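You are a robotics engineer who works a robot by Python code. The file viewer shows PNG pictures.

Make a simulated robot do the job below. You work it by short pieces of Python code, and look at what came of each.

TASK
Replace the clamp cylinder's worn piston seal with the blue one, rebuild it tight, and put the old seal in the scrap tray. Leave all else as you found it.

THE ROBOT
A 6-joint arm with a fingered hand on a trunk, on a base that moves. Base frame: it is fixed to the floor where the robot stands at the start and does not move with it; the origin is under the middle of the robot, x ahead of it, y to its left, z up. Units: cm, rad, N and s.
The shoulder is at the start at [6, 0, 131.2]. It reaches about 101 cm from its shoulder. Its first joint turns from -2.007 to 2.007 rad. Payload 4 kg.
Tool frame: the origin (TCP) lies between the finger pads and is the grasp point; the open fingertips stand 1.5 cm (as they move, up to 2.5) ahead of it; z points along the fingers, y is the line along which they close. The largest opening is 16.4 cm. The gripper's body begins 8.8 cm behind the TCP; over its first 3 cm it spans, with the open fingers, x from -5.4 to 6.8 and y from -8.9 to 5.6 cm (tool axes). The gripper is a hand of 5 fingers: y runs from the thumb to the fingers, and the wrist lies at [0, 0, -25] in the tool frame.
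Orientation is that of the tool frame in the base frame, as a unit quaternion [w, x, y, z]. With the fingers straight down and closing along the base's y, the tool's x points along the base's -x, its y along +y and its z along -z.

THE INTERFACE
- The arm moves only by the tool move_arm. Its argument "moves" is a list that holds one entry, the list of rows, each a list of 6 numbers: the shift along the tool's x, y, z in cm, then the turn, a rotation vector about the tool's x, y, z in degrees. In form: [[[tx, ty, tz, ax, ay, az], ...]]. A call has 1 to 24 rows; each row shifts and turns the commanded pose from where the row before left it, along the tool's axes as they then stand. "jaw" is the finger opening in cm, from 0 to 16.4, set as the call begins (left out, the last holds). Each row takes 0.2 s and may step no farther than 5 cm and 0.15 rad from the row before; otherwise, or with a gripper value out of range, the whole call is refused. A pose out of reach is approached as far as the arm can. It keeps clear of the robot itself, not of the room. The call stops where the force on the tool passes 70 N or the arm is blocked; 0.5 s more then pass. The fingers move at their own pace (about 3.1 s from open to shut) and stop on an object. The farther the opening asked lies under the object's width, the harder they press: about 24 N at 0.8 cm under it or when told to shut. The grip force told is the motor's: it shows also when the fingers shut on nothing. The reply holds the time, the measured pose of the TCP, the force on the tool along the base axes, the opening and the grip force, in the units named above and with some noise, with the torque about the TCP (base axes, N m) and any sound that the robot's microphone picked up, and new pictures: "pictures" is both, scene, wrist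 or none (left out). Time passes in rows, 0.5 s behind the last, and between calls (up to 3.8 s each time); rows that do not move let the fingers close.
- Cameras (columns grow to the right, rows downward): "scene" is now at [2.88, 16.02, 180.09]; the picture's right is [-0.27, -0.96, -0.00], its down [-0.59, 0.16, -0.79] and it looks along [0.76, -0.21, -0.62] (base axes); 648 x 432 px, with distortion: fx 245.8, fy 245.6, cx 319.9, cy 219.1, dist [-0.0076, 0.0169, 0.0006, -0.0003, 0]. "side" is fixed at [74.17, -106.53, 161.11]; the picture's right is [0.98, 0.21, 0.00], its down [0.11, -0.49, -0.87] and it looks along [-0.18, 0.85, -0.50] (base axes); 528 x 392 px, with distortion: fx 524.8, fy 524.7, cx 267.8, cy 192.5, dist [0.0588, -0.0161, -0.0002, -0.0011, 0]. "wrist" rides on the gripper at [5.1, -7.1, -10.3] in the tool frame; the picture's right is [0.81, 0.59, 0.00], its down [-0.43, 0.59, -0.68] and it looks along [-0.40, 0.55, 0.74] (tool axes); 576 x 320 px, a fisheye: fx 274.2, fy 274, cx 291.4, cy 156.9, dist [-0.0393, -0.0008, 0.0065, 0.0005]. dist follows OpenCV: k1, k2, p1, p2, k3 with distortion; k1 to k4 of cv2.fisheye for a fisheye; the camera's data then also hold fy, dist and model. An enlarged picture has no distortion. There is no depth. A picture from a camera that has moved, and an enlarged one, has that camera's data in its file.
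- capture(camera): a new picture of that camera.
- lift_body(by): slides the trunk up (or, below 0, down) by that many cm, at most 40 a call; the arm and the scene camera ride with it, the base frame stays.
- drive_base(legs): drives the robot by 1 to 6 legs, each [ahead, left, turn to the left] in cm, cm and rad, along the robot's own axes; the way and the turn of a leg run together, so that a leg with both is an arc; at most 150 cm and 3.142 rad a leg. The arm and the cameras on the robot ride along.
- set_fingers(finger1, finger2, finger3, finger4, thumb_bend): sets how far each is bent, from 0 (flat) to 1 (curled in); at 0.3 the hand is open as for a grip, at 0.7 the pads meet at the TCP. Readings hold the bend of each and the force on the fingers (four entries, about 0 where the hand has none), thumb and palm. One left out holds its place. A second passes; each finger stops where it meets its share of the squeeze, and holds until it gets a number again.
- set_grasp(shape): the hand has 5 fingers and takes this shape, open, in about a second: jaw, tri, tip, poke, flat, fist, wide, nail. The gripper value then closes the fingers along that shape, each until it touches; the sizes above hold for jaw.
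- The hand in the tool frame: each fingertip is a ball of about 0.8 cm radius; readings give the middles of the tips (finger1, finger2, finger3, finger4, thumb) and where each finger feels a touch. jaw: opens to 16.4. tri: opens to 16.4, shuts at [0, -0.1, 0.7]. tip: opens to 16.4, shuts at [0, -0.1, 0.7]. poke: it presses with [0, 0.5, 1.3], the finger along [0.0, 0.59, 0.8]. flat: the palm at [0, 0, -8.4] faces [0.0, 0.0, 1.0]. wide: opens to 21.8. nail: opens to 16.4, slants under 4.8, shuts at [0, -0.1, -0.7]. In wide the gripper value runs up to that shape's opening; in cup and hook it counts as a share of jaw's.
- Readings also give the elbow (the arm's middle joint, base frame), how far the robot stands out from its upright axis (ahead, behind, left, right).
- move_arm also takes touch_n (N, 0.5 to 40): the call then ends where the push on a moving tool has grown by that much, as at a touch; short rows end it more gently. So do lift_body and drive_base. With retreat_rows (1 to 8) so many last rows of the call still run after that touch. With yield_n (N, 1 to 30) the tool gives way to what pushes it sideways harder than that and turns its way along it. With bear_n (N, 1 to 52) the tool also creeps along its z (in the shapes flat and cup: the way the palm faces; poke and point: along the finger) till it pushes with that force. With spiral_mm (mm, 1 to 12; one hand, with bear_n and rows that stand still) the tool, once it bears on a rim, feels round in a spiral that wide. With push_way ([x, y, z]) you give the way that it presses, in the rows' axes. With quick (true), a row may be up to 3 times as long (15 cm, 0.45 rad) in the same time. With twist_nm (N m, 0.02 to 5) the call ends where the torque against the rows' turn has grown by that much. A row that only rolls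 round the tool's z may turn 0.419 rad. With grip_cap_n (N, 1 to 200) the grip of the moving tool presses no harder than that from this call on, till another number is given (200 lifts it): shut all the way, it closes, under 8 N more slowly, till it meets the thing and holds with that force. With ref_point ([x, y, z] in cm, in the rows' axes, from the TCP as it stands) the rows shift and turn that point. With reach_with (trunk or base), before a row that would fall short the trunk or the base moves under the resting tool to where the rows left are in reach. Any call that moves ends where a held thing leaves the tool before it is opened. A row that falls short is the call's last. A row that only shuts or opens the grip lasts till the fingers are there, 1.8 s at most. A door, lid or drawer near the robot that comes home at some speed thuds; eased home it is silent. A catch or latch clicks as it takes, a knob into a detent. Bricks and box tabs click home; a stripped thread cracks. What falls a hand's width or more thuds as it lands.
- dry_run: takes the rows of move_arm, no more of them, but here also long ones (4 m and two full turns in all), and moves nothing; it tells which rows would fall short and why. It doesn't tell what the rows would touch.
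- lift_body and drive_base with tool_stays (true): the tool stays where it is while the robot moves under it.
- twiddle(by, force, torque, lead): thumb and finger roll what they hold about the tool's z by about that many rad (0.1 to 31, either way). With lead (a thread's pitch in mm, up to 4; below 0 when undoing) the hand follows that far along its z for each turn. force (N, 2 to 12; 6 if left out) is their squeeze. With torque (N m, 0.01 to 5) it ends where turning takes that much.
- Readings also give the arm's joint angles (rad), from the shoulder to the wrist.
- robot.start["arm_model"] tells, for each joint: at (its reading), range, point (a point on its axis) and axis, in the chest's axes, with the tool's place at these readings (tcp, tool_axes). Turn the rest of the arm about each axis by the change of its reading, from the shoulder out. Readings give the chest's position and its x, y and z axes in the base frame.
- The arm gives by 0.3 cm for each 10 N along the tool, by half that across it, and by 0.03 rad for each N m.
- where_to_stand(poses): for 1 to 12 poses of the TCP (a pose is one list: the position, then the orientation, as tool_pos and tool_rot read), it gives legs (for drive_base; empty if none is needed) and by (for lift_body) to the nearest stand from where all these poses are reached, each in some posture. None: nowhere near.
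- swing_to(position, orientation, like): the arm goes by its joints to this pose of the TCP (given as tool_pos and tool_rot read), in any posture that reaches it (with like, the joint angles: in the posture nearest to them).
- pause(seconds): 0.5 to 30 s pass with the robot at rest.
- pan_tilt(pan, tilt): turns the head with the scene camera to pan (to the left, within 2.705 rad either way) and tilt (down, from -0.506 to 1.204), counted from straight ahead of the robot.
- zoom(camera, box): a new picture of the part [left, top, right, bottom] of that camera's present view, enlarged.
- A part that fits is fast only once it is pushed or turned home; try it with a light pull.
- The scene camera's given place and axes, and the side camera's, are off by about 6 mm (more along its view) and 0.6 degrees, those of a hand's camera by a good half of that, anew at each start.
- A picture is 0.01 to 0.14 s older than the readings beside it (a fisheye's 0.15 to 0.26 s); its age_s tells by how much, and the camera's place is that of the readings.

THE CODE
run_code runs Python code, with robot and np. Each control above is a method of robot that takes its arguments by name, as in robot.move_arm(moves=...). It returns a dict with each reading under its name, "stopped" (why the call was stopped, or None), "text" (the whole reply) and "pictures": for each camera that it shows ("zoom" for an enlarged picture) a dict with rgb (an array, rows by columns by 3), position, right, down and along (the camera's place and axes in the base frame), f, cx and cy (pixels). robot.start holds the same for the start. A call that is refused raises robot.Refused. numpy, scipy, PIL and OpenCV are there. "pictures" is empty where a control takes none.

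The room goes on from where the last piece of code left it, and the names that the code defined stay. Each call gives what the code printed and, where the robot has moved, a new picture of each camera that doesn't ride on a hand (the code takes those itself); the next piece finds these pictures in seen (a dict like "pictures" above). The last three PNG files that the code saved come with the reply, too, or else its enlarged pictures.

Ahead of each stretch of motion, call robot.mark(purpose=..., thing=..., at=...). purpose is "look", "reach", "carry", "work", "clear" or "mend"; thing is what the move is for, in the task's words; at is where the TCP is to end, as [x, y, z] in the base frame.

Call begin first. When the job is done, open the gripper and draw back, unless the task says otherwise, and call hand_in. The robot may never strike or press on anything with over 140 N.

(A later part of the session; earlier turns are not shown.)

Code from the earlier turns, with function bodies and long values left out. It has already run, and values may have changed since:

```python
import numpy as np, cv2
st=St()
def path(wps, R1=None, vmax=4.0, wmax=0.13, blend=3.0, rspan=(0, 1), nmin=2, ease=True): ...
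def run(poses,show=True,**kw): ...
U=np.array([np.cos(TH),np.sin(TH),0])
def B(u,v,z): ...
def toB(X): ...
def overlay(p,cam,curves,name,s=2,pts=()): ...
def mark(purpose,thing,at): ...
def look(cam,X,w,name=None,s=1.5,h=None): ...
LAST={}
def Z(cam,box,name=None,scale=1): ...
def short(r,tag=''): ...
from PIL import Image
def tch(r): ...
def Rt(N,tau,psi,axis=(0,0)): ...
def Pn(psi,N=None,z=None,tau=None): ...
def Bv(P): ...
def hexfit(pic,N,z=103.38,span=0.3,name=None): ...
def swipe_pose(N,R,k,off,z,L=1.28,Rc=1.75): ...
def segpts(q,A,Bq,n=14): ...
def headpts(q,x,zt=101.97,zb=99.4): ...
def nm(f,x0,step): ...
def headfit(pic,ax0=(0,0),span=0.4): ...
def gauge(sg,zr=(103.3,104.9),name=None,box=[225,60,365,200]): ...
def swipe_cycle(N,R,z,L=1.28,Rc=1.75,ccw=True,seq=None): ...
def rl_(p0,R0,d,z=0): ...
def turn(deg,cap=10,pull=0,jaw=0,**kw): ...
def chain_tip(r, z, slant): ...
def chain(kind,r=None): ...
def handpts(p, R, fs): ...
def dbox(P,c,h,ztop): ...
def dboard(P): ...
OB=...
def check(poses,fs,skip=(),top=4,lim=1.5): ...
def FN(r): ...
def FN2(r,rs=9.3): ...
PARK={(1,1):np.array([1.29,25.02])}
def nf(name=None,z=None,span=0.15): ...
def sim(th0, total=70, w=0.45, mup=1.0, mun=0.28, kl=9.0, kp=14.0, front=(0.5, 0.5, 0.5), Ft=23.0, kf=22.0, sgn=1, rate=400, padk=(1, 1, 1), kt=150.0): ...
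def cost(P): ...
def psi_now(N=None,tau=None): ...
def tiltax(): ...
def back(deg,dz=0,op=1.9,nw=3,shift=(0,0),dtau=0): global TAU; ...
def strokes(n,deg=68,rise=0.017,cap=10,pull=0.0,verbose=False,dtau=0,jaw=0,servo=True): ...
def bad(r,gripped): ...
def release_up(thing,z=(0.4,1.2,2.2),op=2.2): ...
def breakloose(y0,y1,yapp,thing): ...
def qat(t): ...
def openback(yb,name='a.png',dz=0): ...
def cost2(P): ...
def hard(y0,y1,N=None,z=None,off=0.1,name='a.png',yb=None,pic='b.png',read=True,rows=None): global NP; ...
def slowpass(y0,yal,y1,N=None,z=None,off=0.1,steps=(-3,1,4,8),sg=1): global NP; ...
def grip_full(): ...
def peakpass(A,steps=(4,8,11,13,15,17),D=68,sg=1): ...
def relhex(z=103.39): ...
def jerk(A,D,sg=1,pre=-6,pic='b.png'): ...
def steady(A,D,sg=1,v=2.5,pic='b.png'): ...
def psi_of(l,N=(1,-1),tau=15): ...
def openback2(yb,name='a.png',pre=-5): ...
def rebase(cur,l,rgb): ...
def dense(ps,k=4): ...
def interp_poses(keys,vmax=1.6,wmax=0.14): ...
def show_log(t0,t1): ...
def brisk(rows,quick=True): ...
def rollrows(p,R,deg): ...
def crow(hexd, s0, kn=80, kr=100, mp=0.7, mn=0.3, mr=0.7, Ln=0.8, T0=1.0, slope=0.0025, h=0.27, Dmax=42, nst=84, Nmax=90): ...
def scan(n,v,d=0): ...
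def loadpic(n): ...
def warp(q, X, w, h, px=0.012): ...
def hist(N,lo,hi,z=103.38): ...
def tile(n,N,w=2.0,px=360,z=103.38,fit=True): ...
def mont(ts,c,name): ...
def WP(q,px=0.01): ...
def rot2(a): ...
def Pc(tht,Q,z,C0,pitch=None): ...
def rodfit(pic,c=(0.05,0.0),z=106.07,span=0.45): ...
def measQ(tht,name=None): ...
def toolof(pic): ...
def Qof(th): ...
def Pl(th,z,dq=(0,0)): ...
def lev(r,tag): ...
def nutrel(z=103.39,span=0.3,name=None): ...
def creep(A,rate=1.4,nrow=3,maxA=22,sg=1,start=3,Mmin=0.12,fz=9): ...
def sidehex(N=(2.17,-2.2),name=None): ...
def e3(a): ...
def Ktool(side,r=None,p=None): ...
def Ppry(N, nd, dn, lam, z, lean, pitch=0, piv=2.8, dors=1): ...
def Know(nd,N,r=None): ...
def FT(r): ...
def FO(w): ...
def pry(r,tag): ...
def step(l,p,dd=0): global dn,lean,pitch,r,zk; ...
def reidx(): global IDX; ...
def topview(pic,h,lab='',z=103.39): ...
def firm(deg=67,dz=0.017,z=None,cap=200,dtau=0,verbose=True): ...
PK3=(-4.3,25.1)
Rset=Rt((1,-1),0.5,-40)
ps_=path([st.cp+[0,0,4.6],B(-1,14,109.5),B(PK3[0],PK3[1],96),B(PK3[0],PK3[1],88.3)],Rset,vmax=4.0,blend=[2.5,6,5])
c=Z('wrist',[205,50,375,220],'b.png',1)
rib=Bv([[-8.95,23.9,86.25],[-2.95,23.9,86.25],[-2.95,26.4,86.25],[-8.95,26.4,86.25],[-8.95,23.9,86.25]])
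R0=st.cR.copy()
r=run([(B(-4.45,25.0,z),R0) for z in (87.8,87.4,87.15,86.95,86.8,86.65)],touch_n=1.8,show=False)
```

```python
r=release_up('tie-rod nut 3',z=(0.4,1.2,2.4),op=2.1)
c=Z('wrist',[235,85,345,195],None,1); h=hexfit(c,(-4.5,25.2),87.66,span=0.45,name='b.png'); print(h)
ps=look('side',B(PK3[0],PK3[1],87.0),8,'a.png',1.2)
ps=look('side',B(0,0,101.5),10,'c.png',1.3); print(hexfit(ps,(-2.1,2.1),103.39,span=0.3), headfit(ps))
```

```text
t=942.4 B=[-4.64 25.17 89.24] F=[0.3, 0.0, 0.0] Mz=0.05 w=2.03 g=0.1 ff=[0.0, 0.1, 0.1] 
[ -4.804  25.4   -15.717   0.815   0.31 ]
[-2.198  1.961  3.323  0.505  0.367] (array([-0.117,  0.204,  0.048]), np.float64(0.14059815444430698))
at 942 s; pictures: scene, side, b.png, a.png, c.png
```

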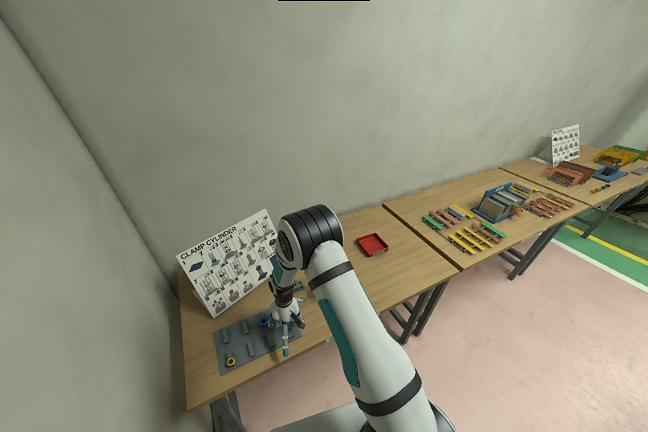

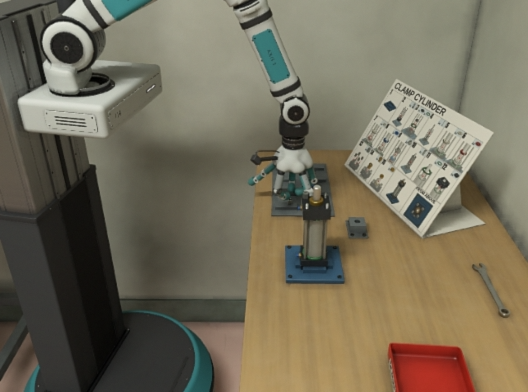

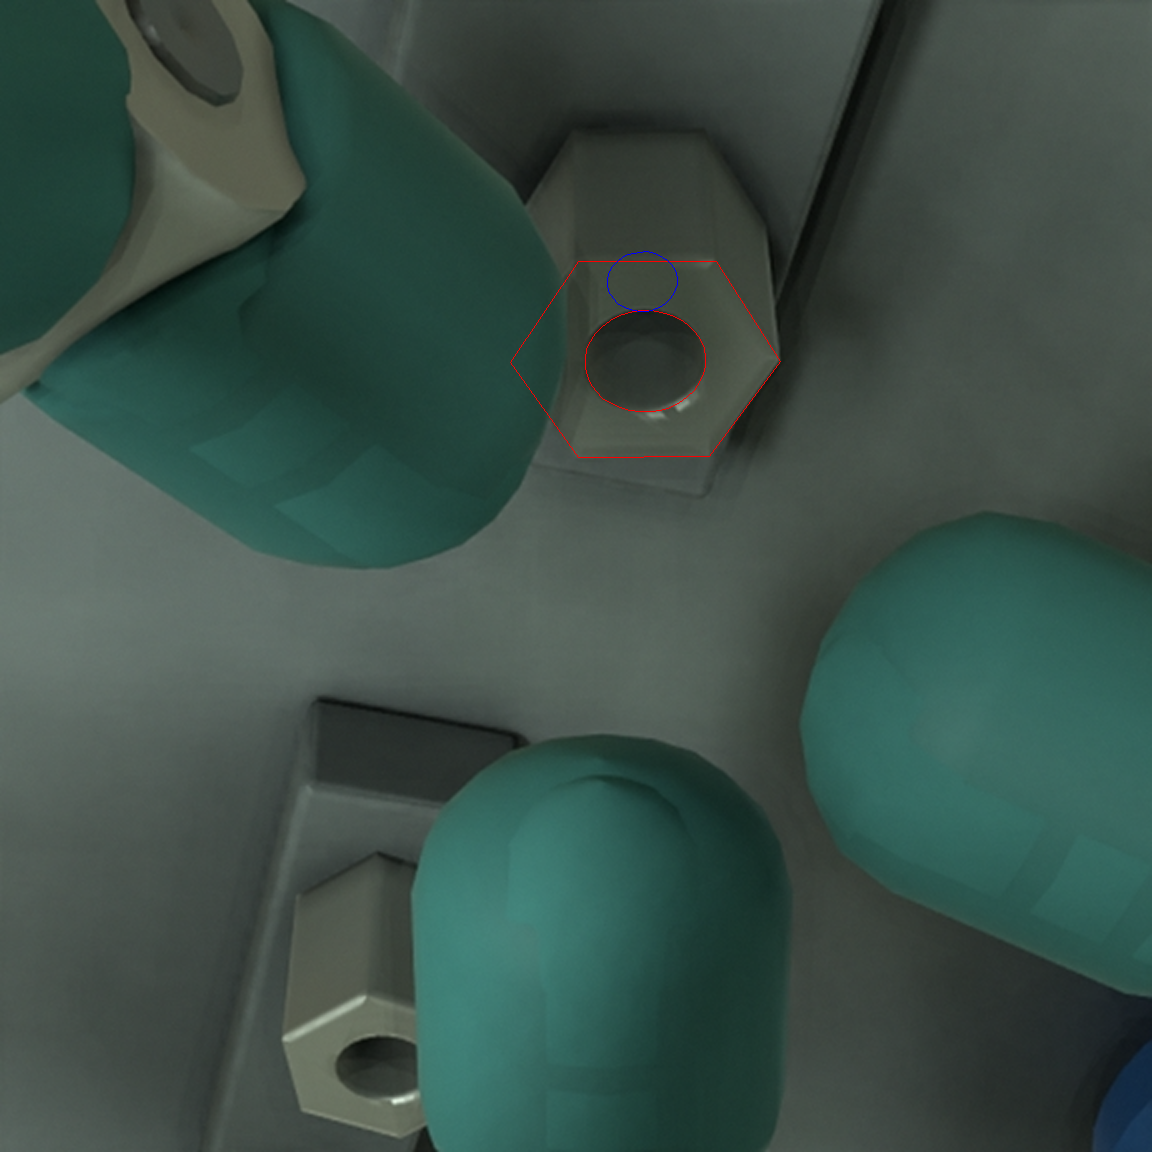

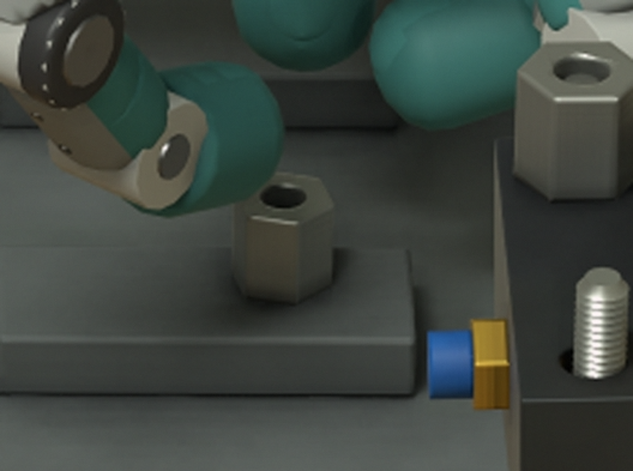

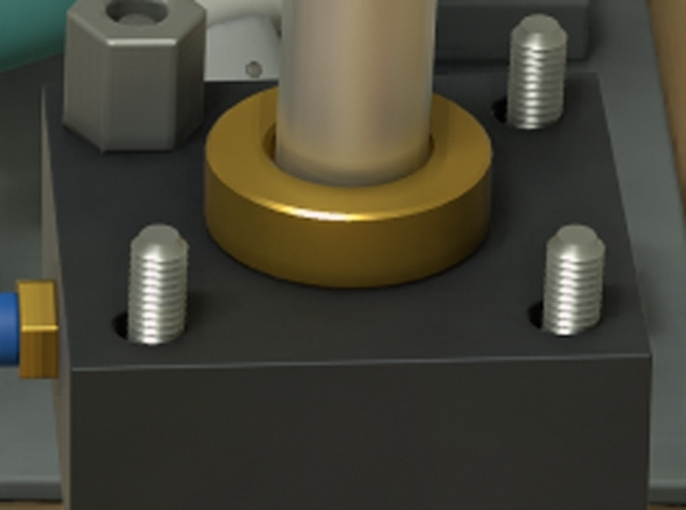

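```python
PARK[(1,-1)]=np.array([-4.8,25.4])
def cylf(u,v,r,z0,z1):
    return lambda P: (lambda a,b: np.where((a<0)&(b<0),np.maximum(a,b),np.hypot(np.maximum(a,0),np.maximum(b,0))))(np.hypot(P[:,0]-u,P[:,1]-v)-r,np.maximum(z0-P[:,2],P[:,2]-z1))
OB['park3']=cylf(-4.8,25.4,0.75,86.25,87.66)
NP=(-2.17,2.08); TAU=11; ZG=102.68; ZTOP=103.39
pe,Re=Pn(-58,z=104.4)
ps_=path([st.cp+[0,0,6],B(-4,17,109),B(-2.6,2.5,109),pe],Re,vmax=4.0,blend=[4,6,2.5],rspan=(0.1,0.85))
print(len(ps_)); check(dense(ps_,3),FN(2.0),top=5)
check([Pn(-60,z=103.6),Pn(-63,z=ZG)],FN(1.8),top=5)
```

```text
13
  clear: [('rod', 0.43, 'f3', 38), ('nut-1+1', 1.2, 'f2', 38)]
  clear: [('bush', 0.06, 'f3', 1), ('nut-1+1', 0.15, 'f3', 1), ('rod', 0.22, 'f3', 1), ('stud+1+1', 0.34, 'f3', 1), ('stud-1+1', 0.63, 'f3', 1)]
at 942 s; pictures: none, as the robot has not moved
```

```python
mark('reach','tie-rod nut 4',B(-2.17,2.08,102.7))
pe,Re=Pn(-55,z=104.5)
ps_=path([st.cp+[0,0,6],B(-4,17,109),B(-2.7,2.6,109),pe],Re,vmax=4.0,blend=[4,6,2.5],rspan=(0.1,0.85))
r=run(ps_,jaw=2.0,show=False); short(r); tch(r)
h=nutrel(name='a.png'); Image.fromarray(topview(LAST['wrist'],h[0])).save('b.png')
```

```text
t=945.4 B=[ -1.83   1.97 104.32] F=[-0.6, -0.3, 0.8] Mz=0.03 w=2.03 g=0.1 ff=[0.0, 0.1, 0.0] 
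   nut [-2.466  2.082  4.939  0.16   0.369] tcp(pic) [ -2.     1.87 104.22] nut-tcp [-0.46  0.21] cmd [ -2.17   2.08 104.5 ]
at 945 s; pictures: scene, side, a.png, b.png
```

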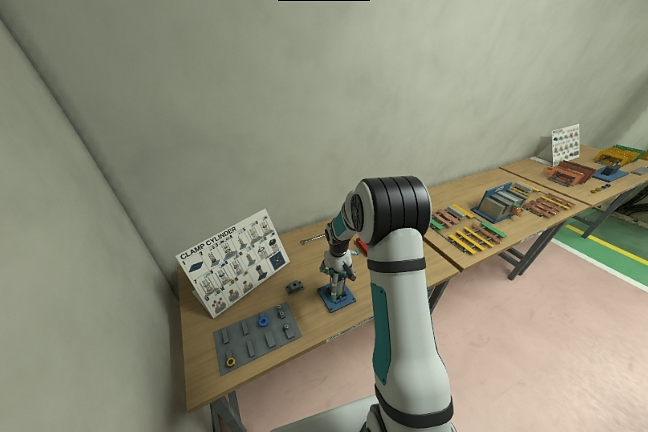

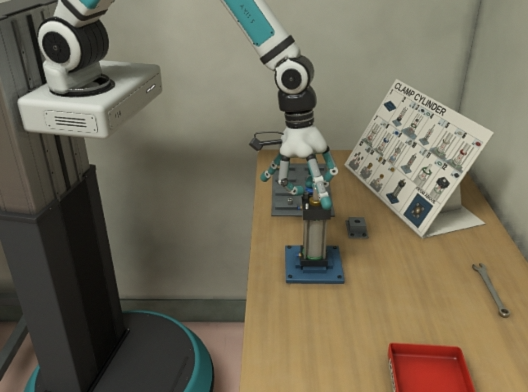

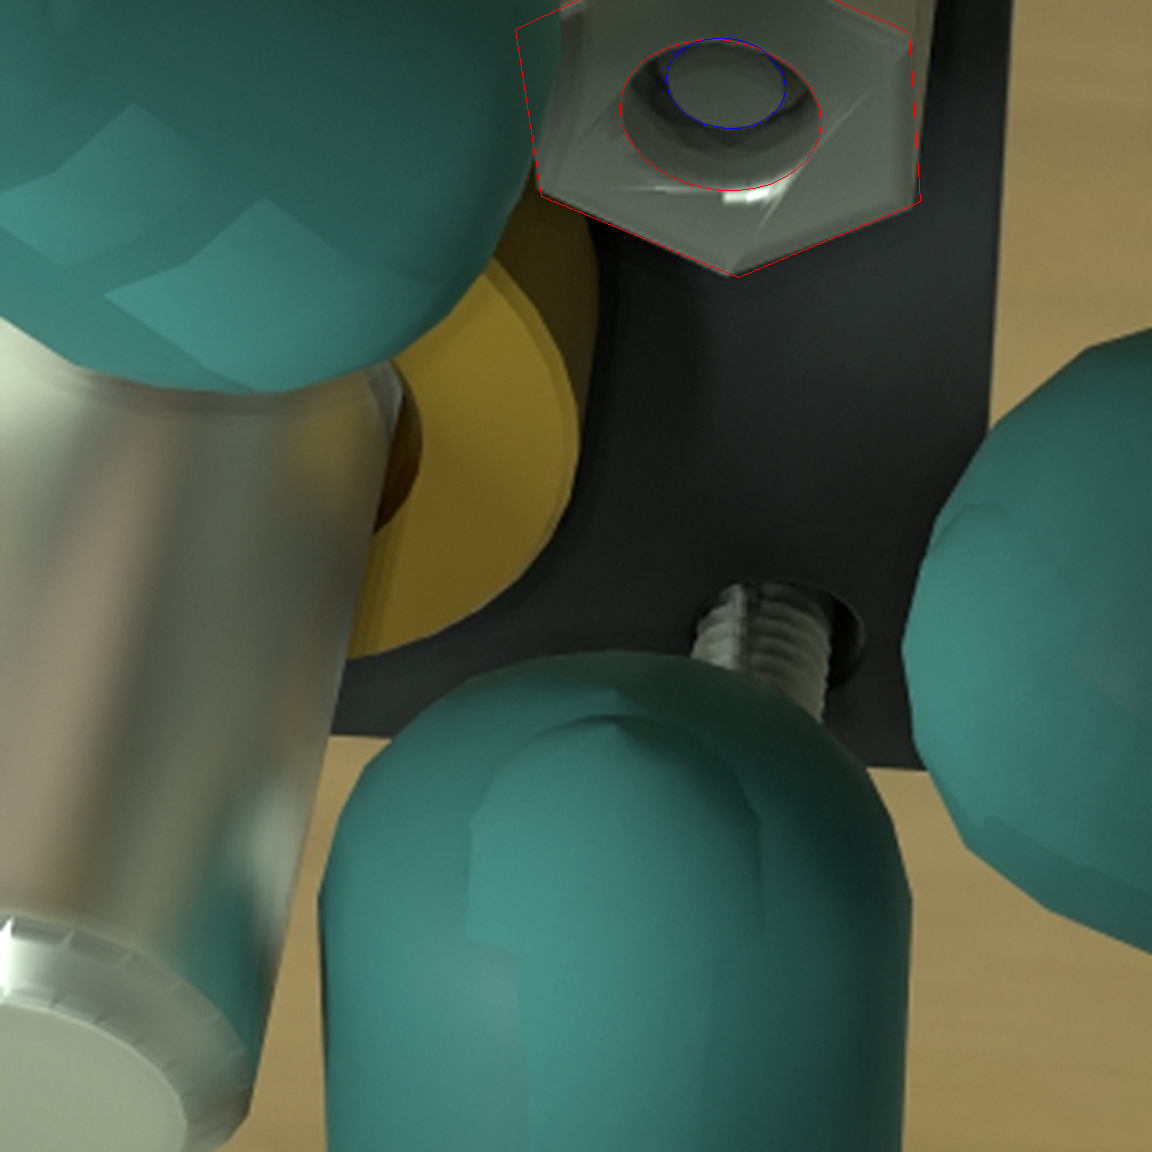

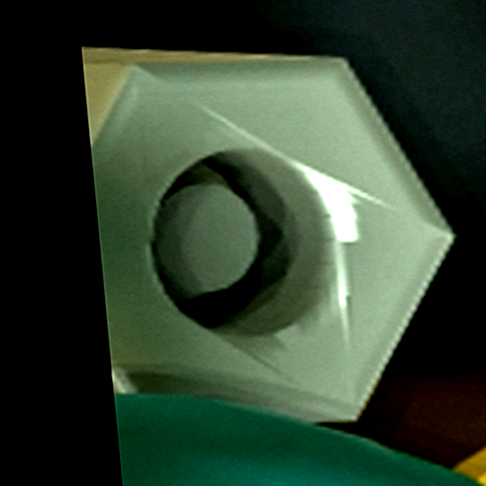

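```python
for k in range(2):
    c=Z('wrist',[250,85,330,165],None,1); h=hexfit(c,(-2.3,2.1),103.39,span=0.3); t=toB(toolof(c)[0]); print(h,t.round(2),(h[:2]-t[:2]).round(2))
```

```text
[-2.446  2.093  2.171  0.175  0.444] [ -2.     1.87 104.22] [-0.44  0.22]
[-2.447  2.093  2.196  0.175  0.44 ] [ -2.     1.87 104.22] [-0.45  0.22]
at 945 s; pictures: 1197_zoom.png, 1198_zoom.png
```

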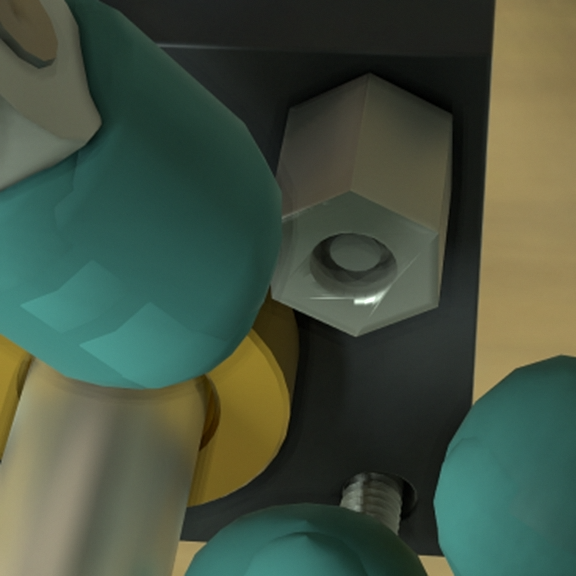

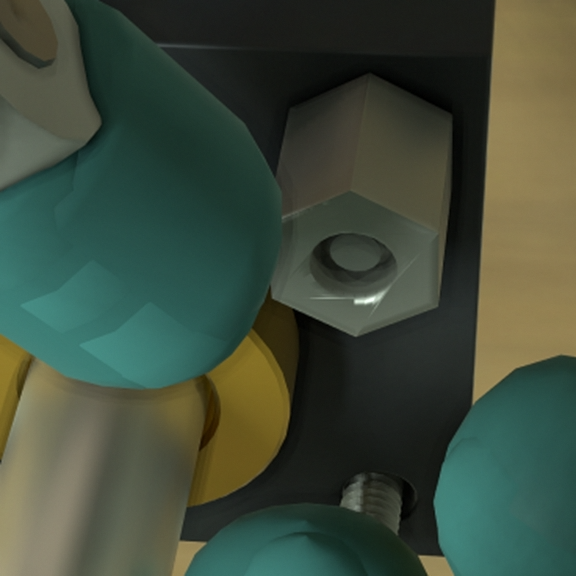

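```python
st.cp=B(-1.92,1.92,104.3); NP=(-2.26,2.12)
r=run([Pn(-57,z=103.9),Pn(-60,z=103.2),Pn(-63,z=ZG)],jaw=1.9,show=False); short(r); tch(r)
h=nutrel(name='a.png')
```

```text
t=946.4 B=[ -2.17   2.09 102.7 ] F=[-0.2, 0.0, 0.4] Mz=0.02 w=2.03 g=0.1 ff=[0.0, 0.0, 0.0] 
   nut [-2.02   2.085  1.21   0.155  0.526] tcp(pic) [ -2.12   2.12 102.73] nut-tcp [ 0.1  -0.04] cmd [ -2.26   2.12 102.68]
at 946 s; pictures: scene, side, a.png
```

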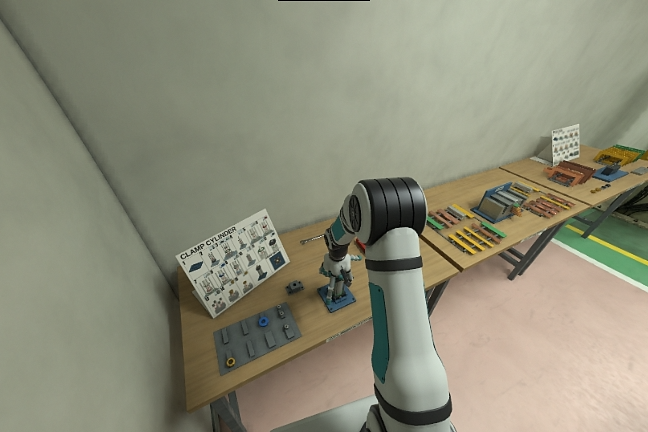

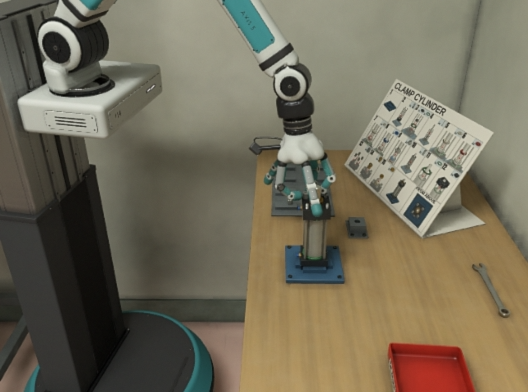

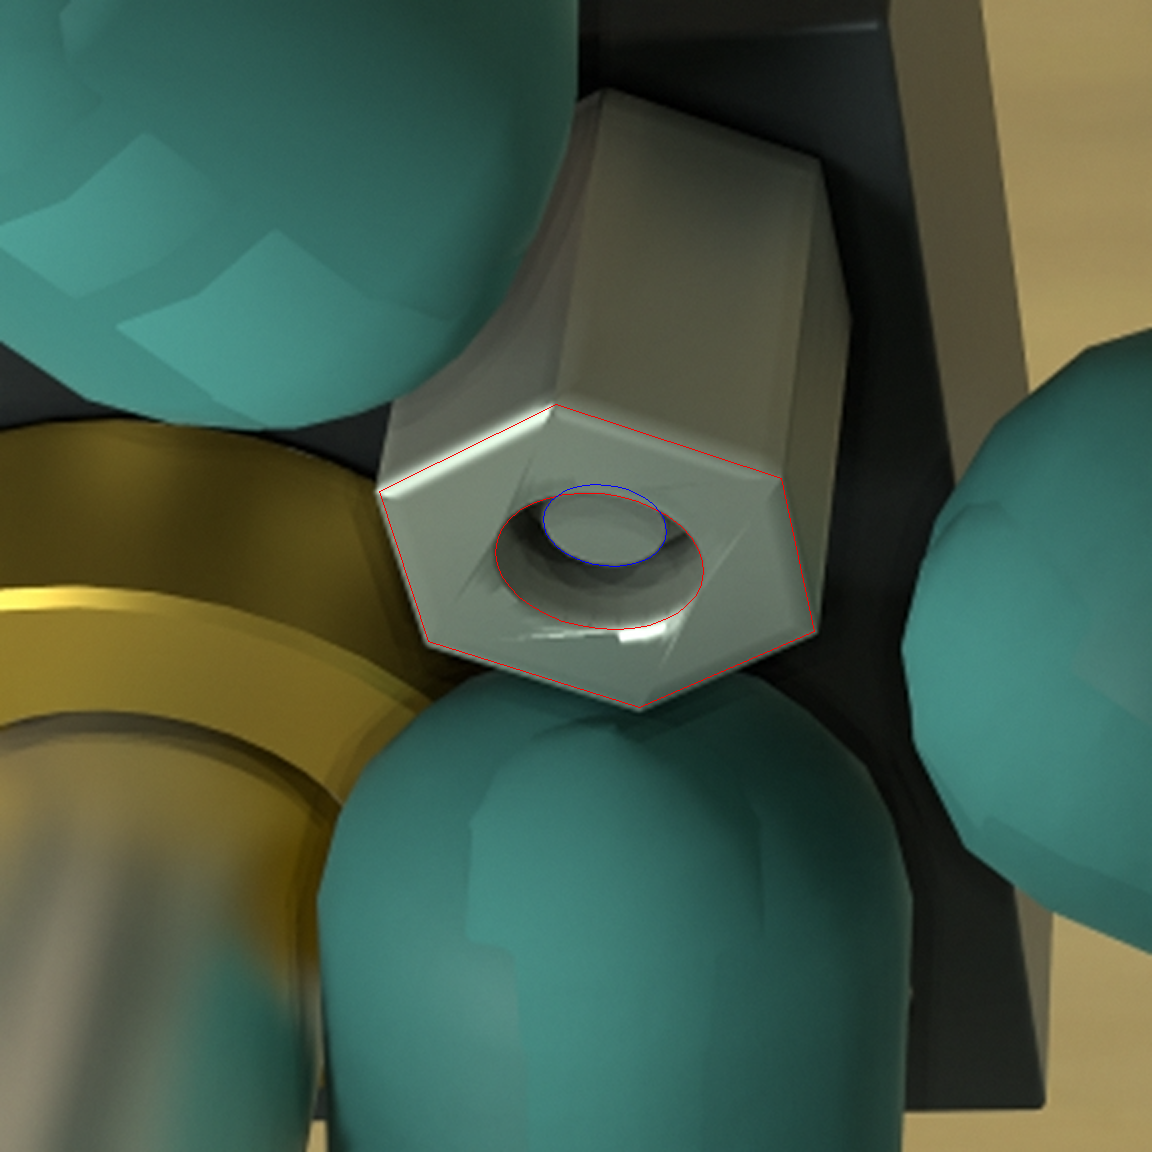

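```python
mark('work','tie-rod nut 4',B(-2.17,2.1,102.7))
p0,R0=st.cp.copy()+0.04*U,st.cR.copy()
r=run([rl_(p0,R0,x) for x in (0.3,0.6,0.9,1.2,2,8,16)],jaw=0,grip_cap_n=200,show=False); short(r); tch(r); h=nutrel()
if not bad(r,True):
    r=run([rl_(p0,R0,x) for x in (20,26)],show=False); short(r); tch(r); h=nutrel(name='a.png')
```

```text
t=948.3 B=[ -2.15   2.11 102.71] F=[-1.6, 0.5, 1.4] Mz=-0.08 w=0.9 g=22.8 ff=[10.0, 10.8, 16.6] 
      |2: F10.0 r1.14 l0.21 z-0.82 (in0.47 lat0.03 dn0.62) |3: F10.8 r1.35 l0.18 z-0.86 (in0.55 lat-0.14 dn0.84) |5: F16.6 r1.18 l0.03 z-0.81 (in0.46 lat-0.35 dn0.76)
   nut [-1.992  2.058  4.67   0.17   0.227] tcp(pic) [ -2.11   2.1  102.78] nut-tcp [ 0.12 -0.04] cmd [ -2.22   2.12 102.68]
 t=950.4 B=[ -2.16   2.07 102.7 ] F=[-1.8, 0.0, 2.1] Mz=-0.07 w=0.89 g=24.0 ff=[12.2, 12.9, 19.9] 
      |2: F12.2 r1.14 l0.21 z-0.82 (in0.44 lat0.08 dn0.61) |3: F12.9 r1.35 l0.18 z-0.86 (in0.51 lat-0.05 dn0.70) |5: F19.9 r1.18 l0.03 z-0.81 (in0.44 lat-0.22 dn0.73)
   nut [-2.259  2.229  6.364  0.17   0.211] tcp(pic) [ -2.22   2.24 102.62] nut-tcp [-0.04 -0.01] cmd [ -2.22   2.12 102.68]
at 951 s; pictures: scene, side, a.png
```

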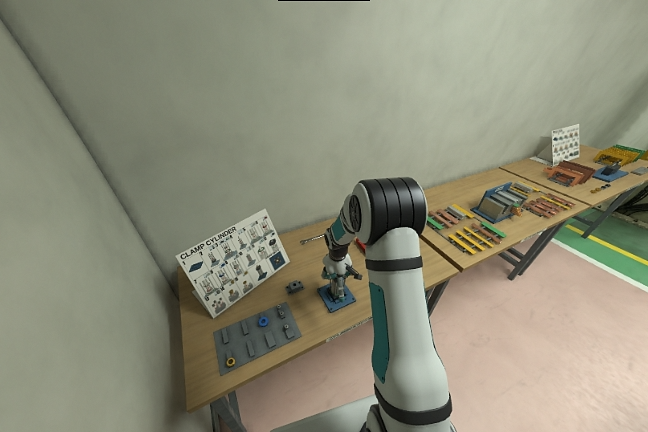

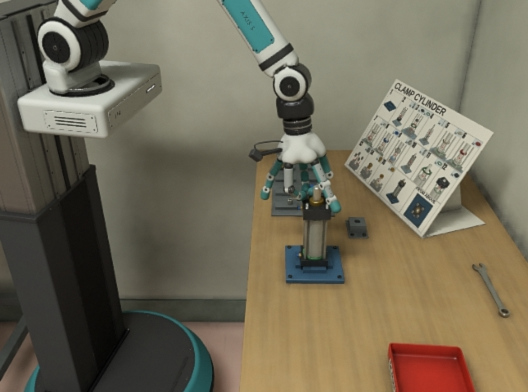

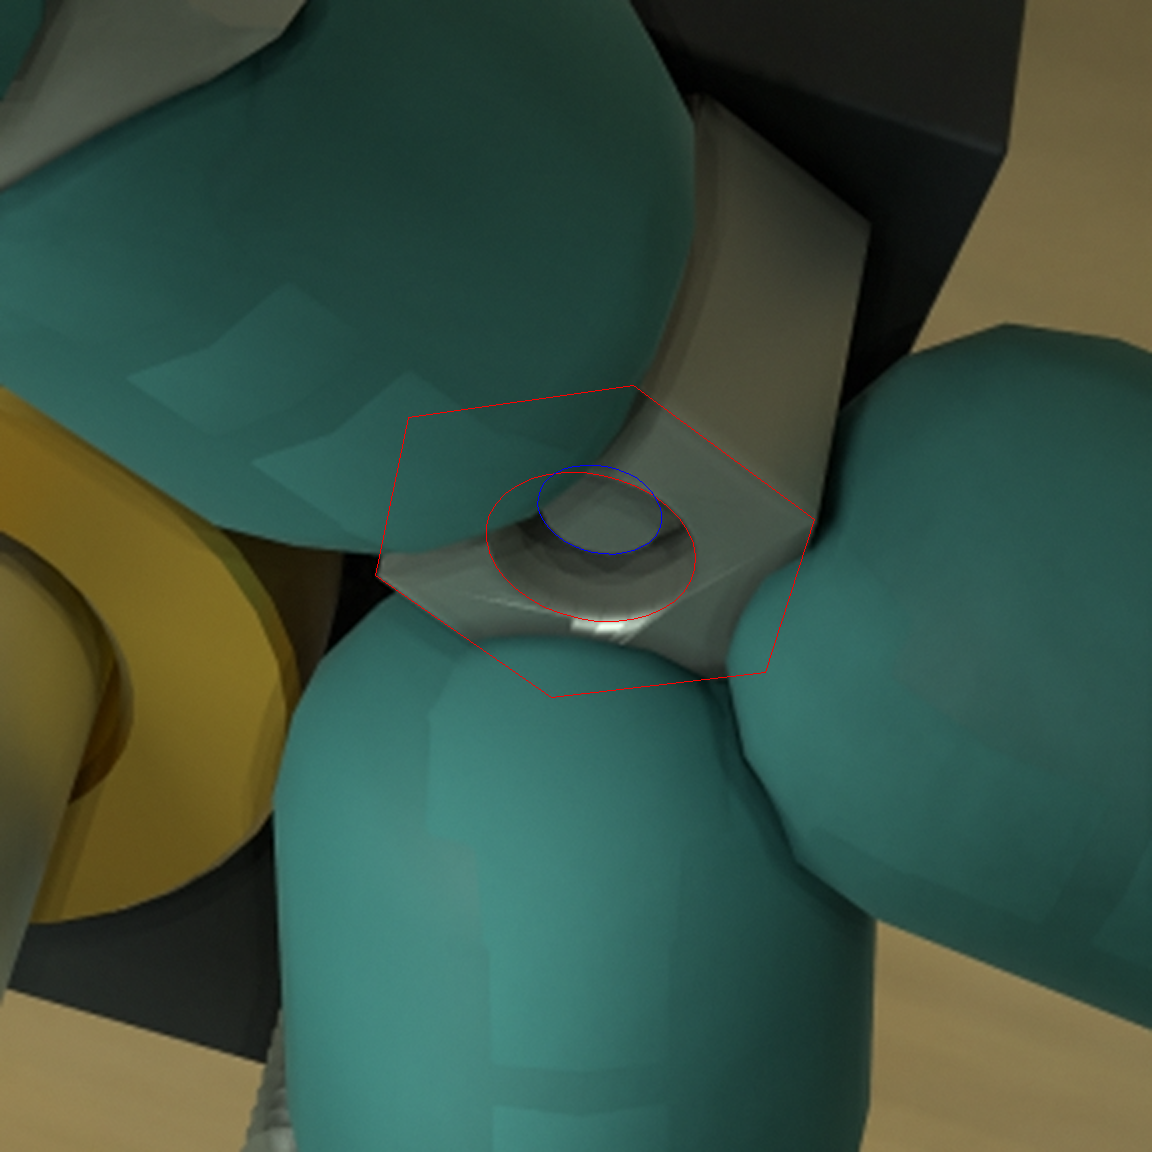

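```python
check([Pn(p_) for p_ in (10,13)],FN(1.2),top=4); check([Pn(p_) for p_ in (17,)],FN(1.2),top=4)
h=openback(-20,'a.png')
print(toB(toolof(LAST['wrist'])[0]))
```

```text
clear: [('nut-1+1', -0.4, 'f5', 1), ('stud-1+1', 0.07, 'f5', 1), ('bush', 0.16, 'f5', 1), ('rod', 0.22, 'f5', 1)]
  clear: [('nut-1+1', -0.41, 'f5', 0), ('rod', 0.03, 'f5', 0), ('stud-1+1', 0.06, 'f5', 0), ('bush', 0.11, 'f5', 0)]
 t=954.7 B=[ -2.06   2.06 102.68] F=[-0.1, 1.0, 0.5] Mz=0.0 w=2.01 g=0.0 ff=[0.1, 0.0, 0.1] 
    nut [-2.086  2.174  9.691  0.165  0.491]
[ -2.199   2.133 102.689]
at 955 s; pictures: scene, side, a.png
```

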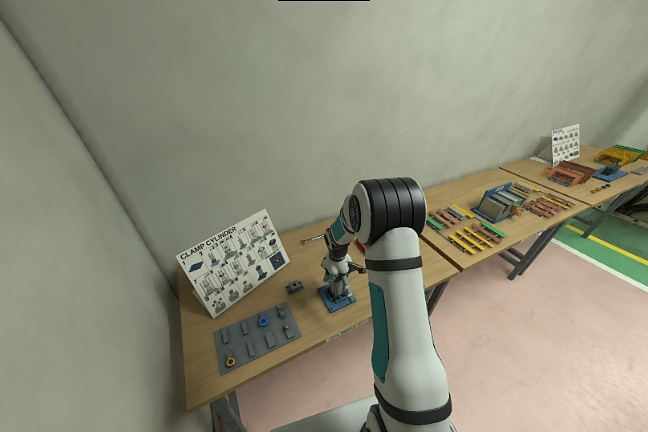

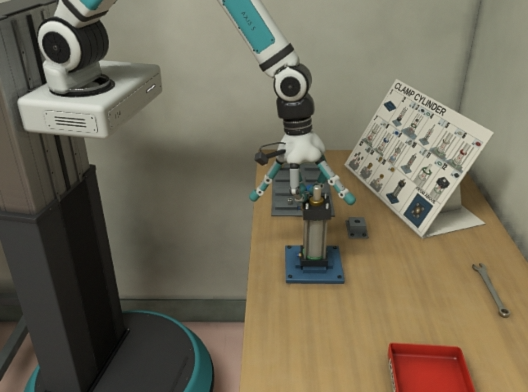

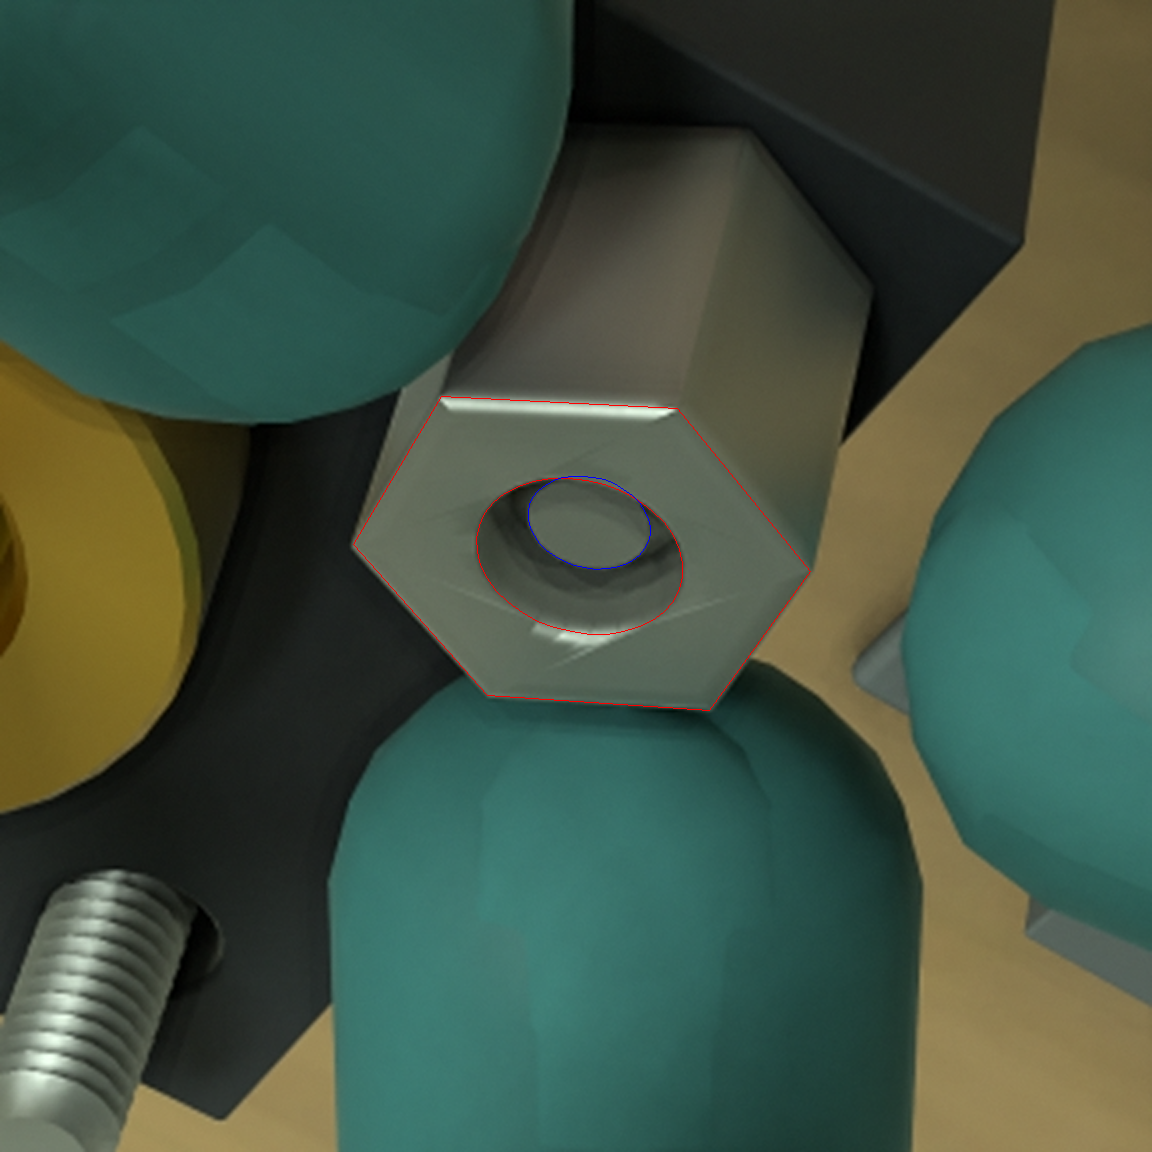

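```python
p1,R1=st.cp.copy(),st.cR.copy()
r=run([rl_(p1,R1,-22.5),rl_(p1,R1,-45)],jaw=1.9,show=False); short(r); tch(r)
st.cp=st.cp
r=creep(14.7,rate=2.0,nrow=3,maxA=20,Mmin=0.03)
h=nutrel(name='a.png'); print(psi_now())
```

```text
t=955.6 B=[ -2.16   2.02 102.77] F=[0.2, 0.6, 0.1] Mz=-0.01 w=2.01 g=0.1 ff=[0.0, 0.0, 0.0] 
grip t=956.9 B=[ -2.17   2.04 102.73] F=[1.0, 1.2, 0.3] Mz=0.02 w=1.05 g=16.9 ff=[8.5, 9.1, 13.1] 
      |2: F8.5 r1.39 l0.01 z-0.81 (in0.65 lat0.07 dn0.30) |3: F9.1 r1.36 l-0.05 z-0.73 (in0.44 lat-0.06 dn0.08) |5: F13.1 r1.15 l-0.03 z-0.75 (in0.49 lat0.25 dn0.29)
wound t=958.9 B=[ -2.17   2.05 102.76] F=[1.0, 2.4, -1.8] Mz=-0.11 w=1.02 g=23.8 ff=[10.4, 12.7, 16.5] 
      |2: F10.4 r1.24 l0.08 z-0.82 (in0.51 lat0.07 dn0.55) |3: F12.7 r1.39 l0.08 z-0.81 (in0.56 lat-0.06 dn0.22) |5: F16.5 r1.15 l-0.03 z-0.75 (in0.43 lat-0.15 dn0.26)
9.0 t=960.1 B=[ -2.16   2.04 102.8 ] F=[1.0, 0.4, 0.2] Mz=-0.08 w=0.99 g=24.6 ff=[11.7, 13.5, 18.0] 
      |2: F11.7 r1.24 l0.08 z-0.82 (in0.50 lat0.08 dn0.58) |3: F13.5 r1.30 l0.04 z-0.83 (in0.47 lat0.05 dn0.37) |5: F18.0 r1.15 l-0.03 z-0.75 (in0.41 lat-0.18 dn0.40)
15.0 t=961.3 B=[ -2.2    2.06 102.81] F=[0.0, 0.7, -0.1] Mz=-0.11 w=0.98 g=24.5 ff=[12.3, 13.3, 19.5] 
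      |2: F12.3 r1.25 l-0.01 z-0.77 (in0.60 lat0.26 dn0.63) |3: F13.3 r1.28 l-0.08 z-0.76 (in0.44 lat0.14 dn0.45) |5: F19.5 r1.15 l-0.03 z-0.75 (in0.39 lat-0.22 dn0.46)
21.0 t=962.2 B=[ -2.13   2.16 102.7 ] F=[-2.3, 0.3, 0.2] Mz=-0.12 w=0.98 g=24.0 ff=[11.9, 13.4, 20.7] 
      |2: F11.9 r1.25 l-0.01 z-0.77 (in0.54 lat0.37 dn0.55) |3: F13.4 r1.40 l-0.21 z-0.79 (in0.64 lat0.21 dn0.49) |5: F20.7 r1.15 l-0.03 z-0.75 (in0.43 lat-0.10 dn0.44)
   nut [-2.2    1.949 17.987  0.155  0.211] tcp(pic) [ -2.23   2.01 102.69] nut-tcp [ 0.03 -0.06] cmd [ -2.22   2.12 102.68]
-29.299999999999997
at 963 s; pictures: scene, side, a.png
```

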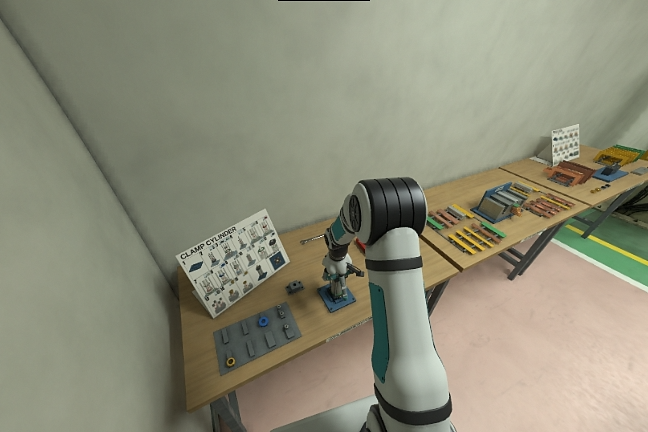

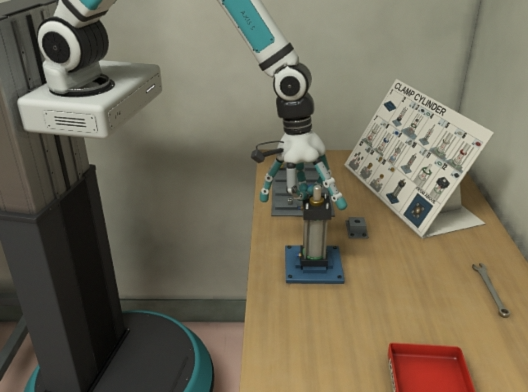

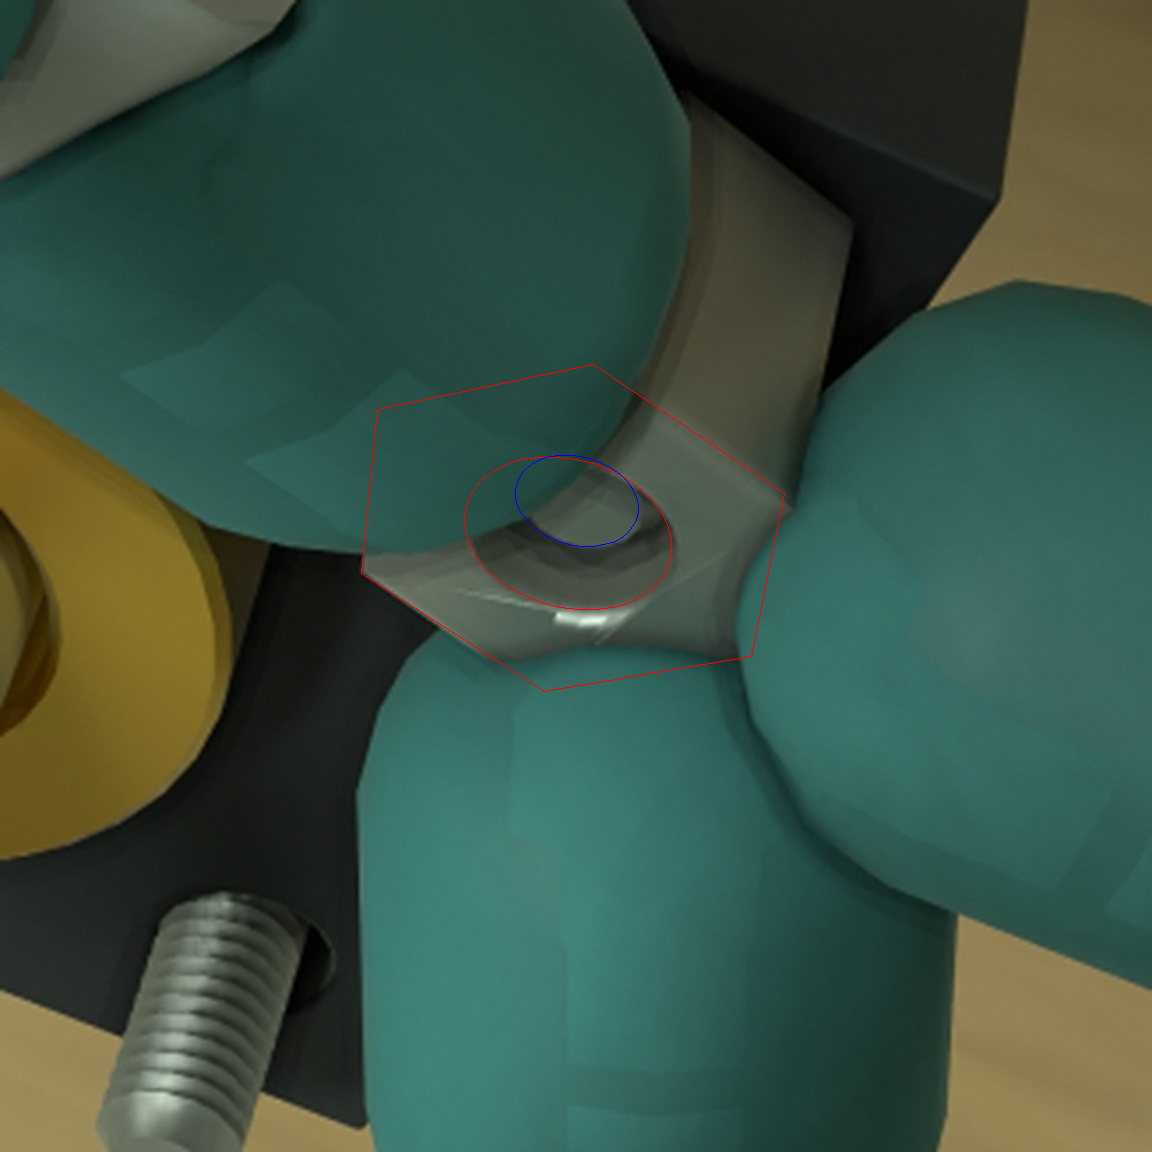

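```python
for k in range(3):
    p0,R0=st.cp.copy(),st.cR.copy()
    r=run([rl_(p0,R0,2*(i+1)) for i in range(4)],show=False); short(r); tch(r)
    c=Z('wrist',[255,115,325,185],None,1); h=hexfit(c,NP,103.39,span=0.3); lag=(psi_now()-h[2]+30)%60-30; print('    ',h,psi_now(),lag)
    if bad(r,True) or -r['moment'][2]<0.07 or lag>17 or lag<0: break
h=openback(-65,'a.png')
```

```text
t=964.9 B=[ -2.13   2.16 102.75] F=[-3.1, 1.5, -0.4] Mz=-0.06 w=0.93 g=23.8 ff=[9.6, 14.4, 20.7] 
      |2: F9.6 r1.08 l0.01 z-0.87 (in0.59 lat0.31 dn0.68) |3: F14.4 r1.39 l0.01 z-0.77 (in0.58 lat0.27 dn0.55) |5: F20.7 r1.15 l-0.03 z-0.75 (in0.41 lat-0.21 dn0.64)
     [-2.046  2.108 16.683  0.17   0.203] -21.299999999999997 22.017000000000003
 t=966.9 B=[ -2.13   2.12 102.75] F=[0.1, 0.4, 0.4] Mz=-0.01 w=1.97 g=0.0 ff=[0.0, 0.0, 0.0] 
    nut [-2.112  2.1   14.217  0.16   0.542]
at 967 s; pictures: scene, side, a.png
```

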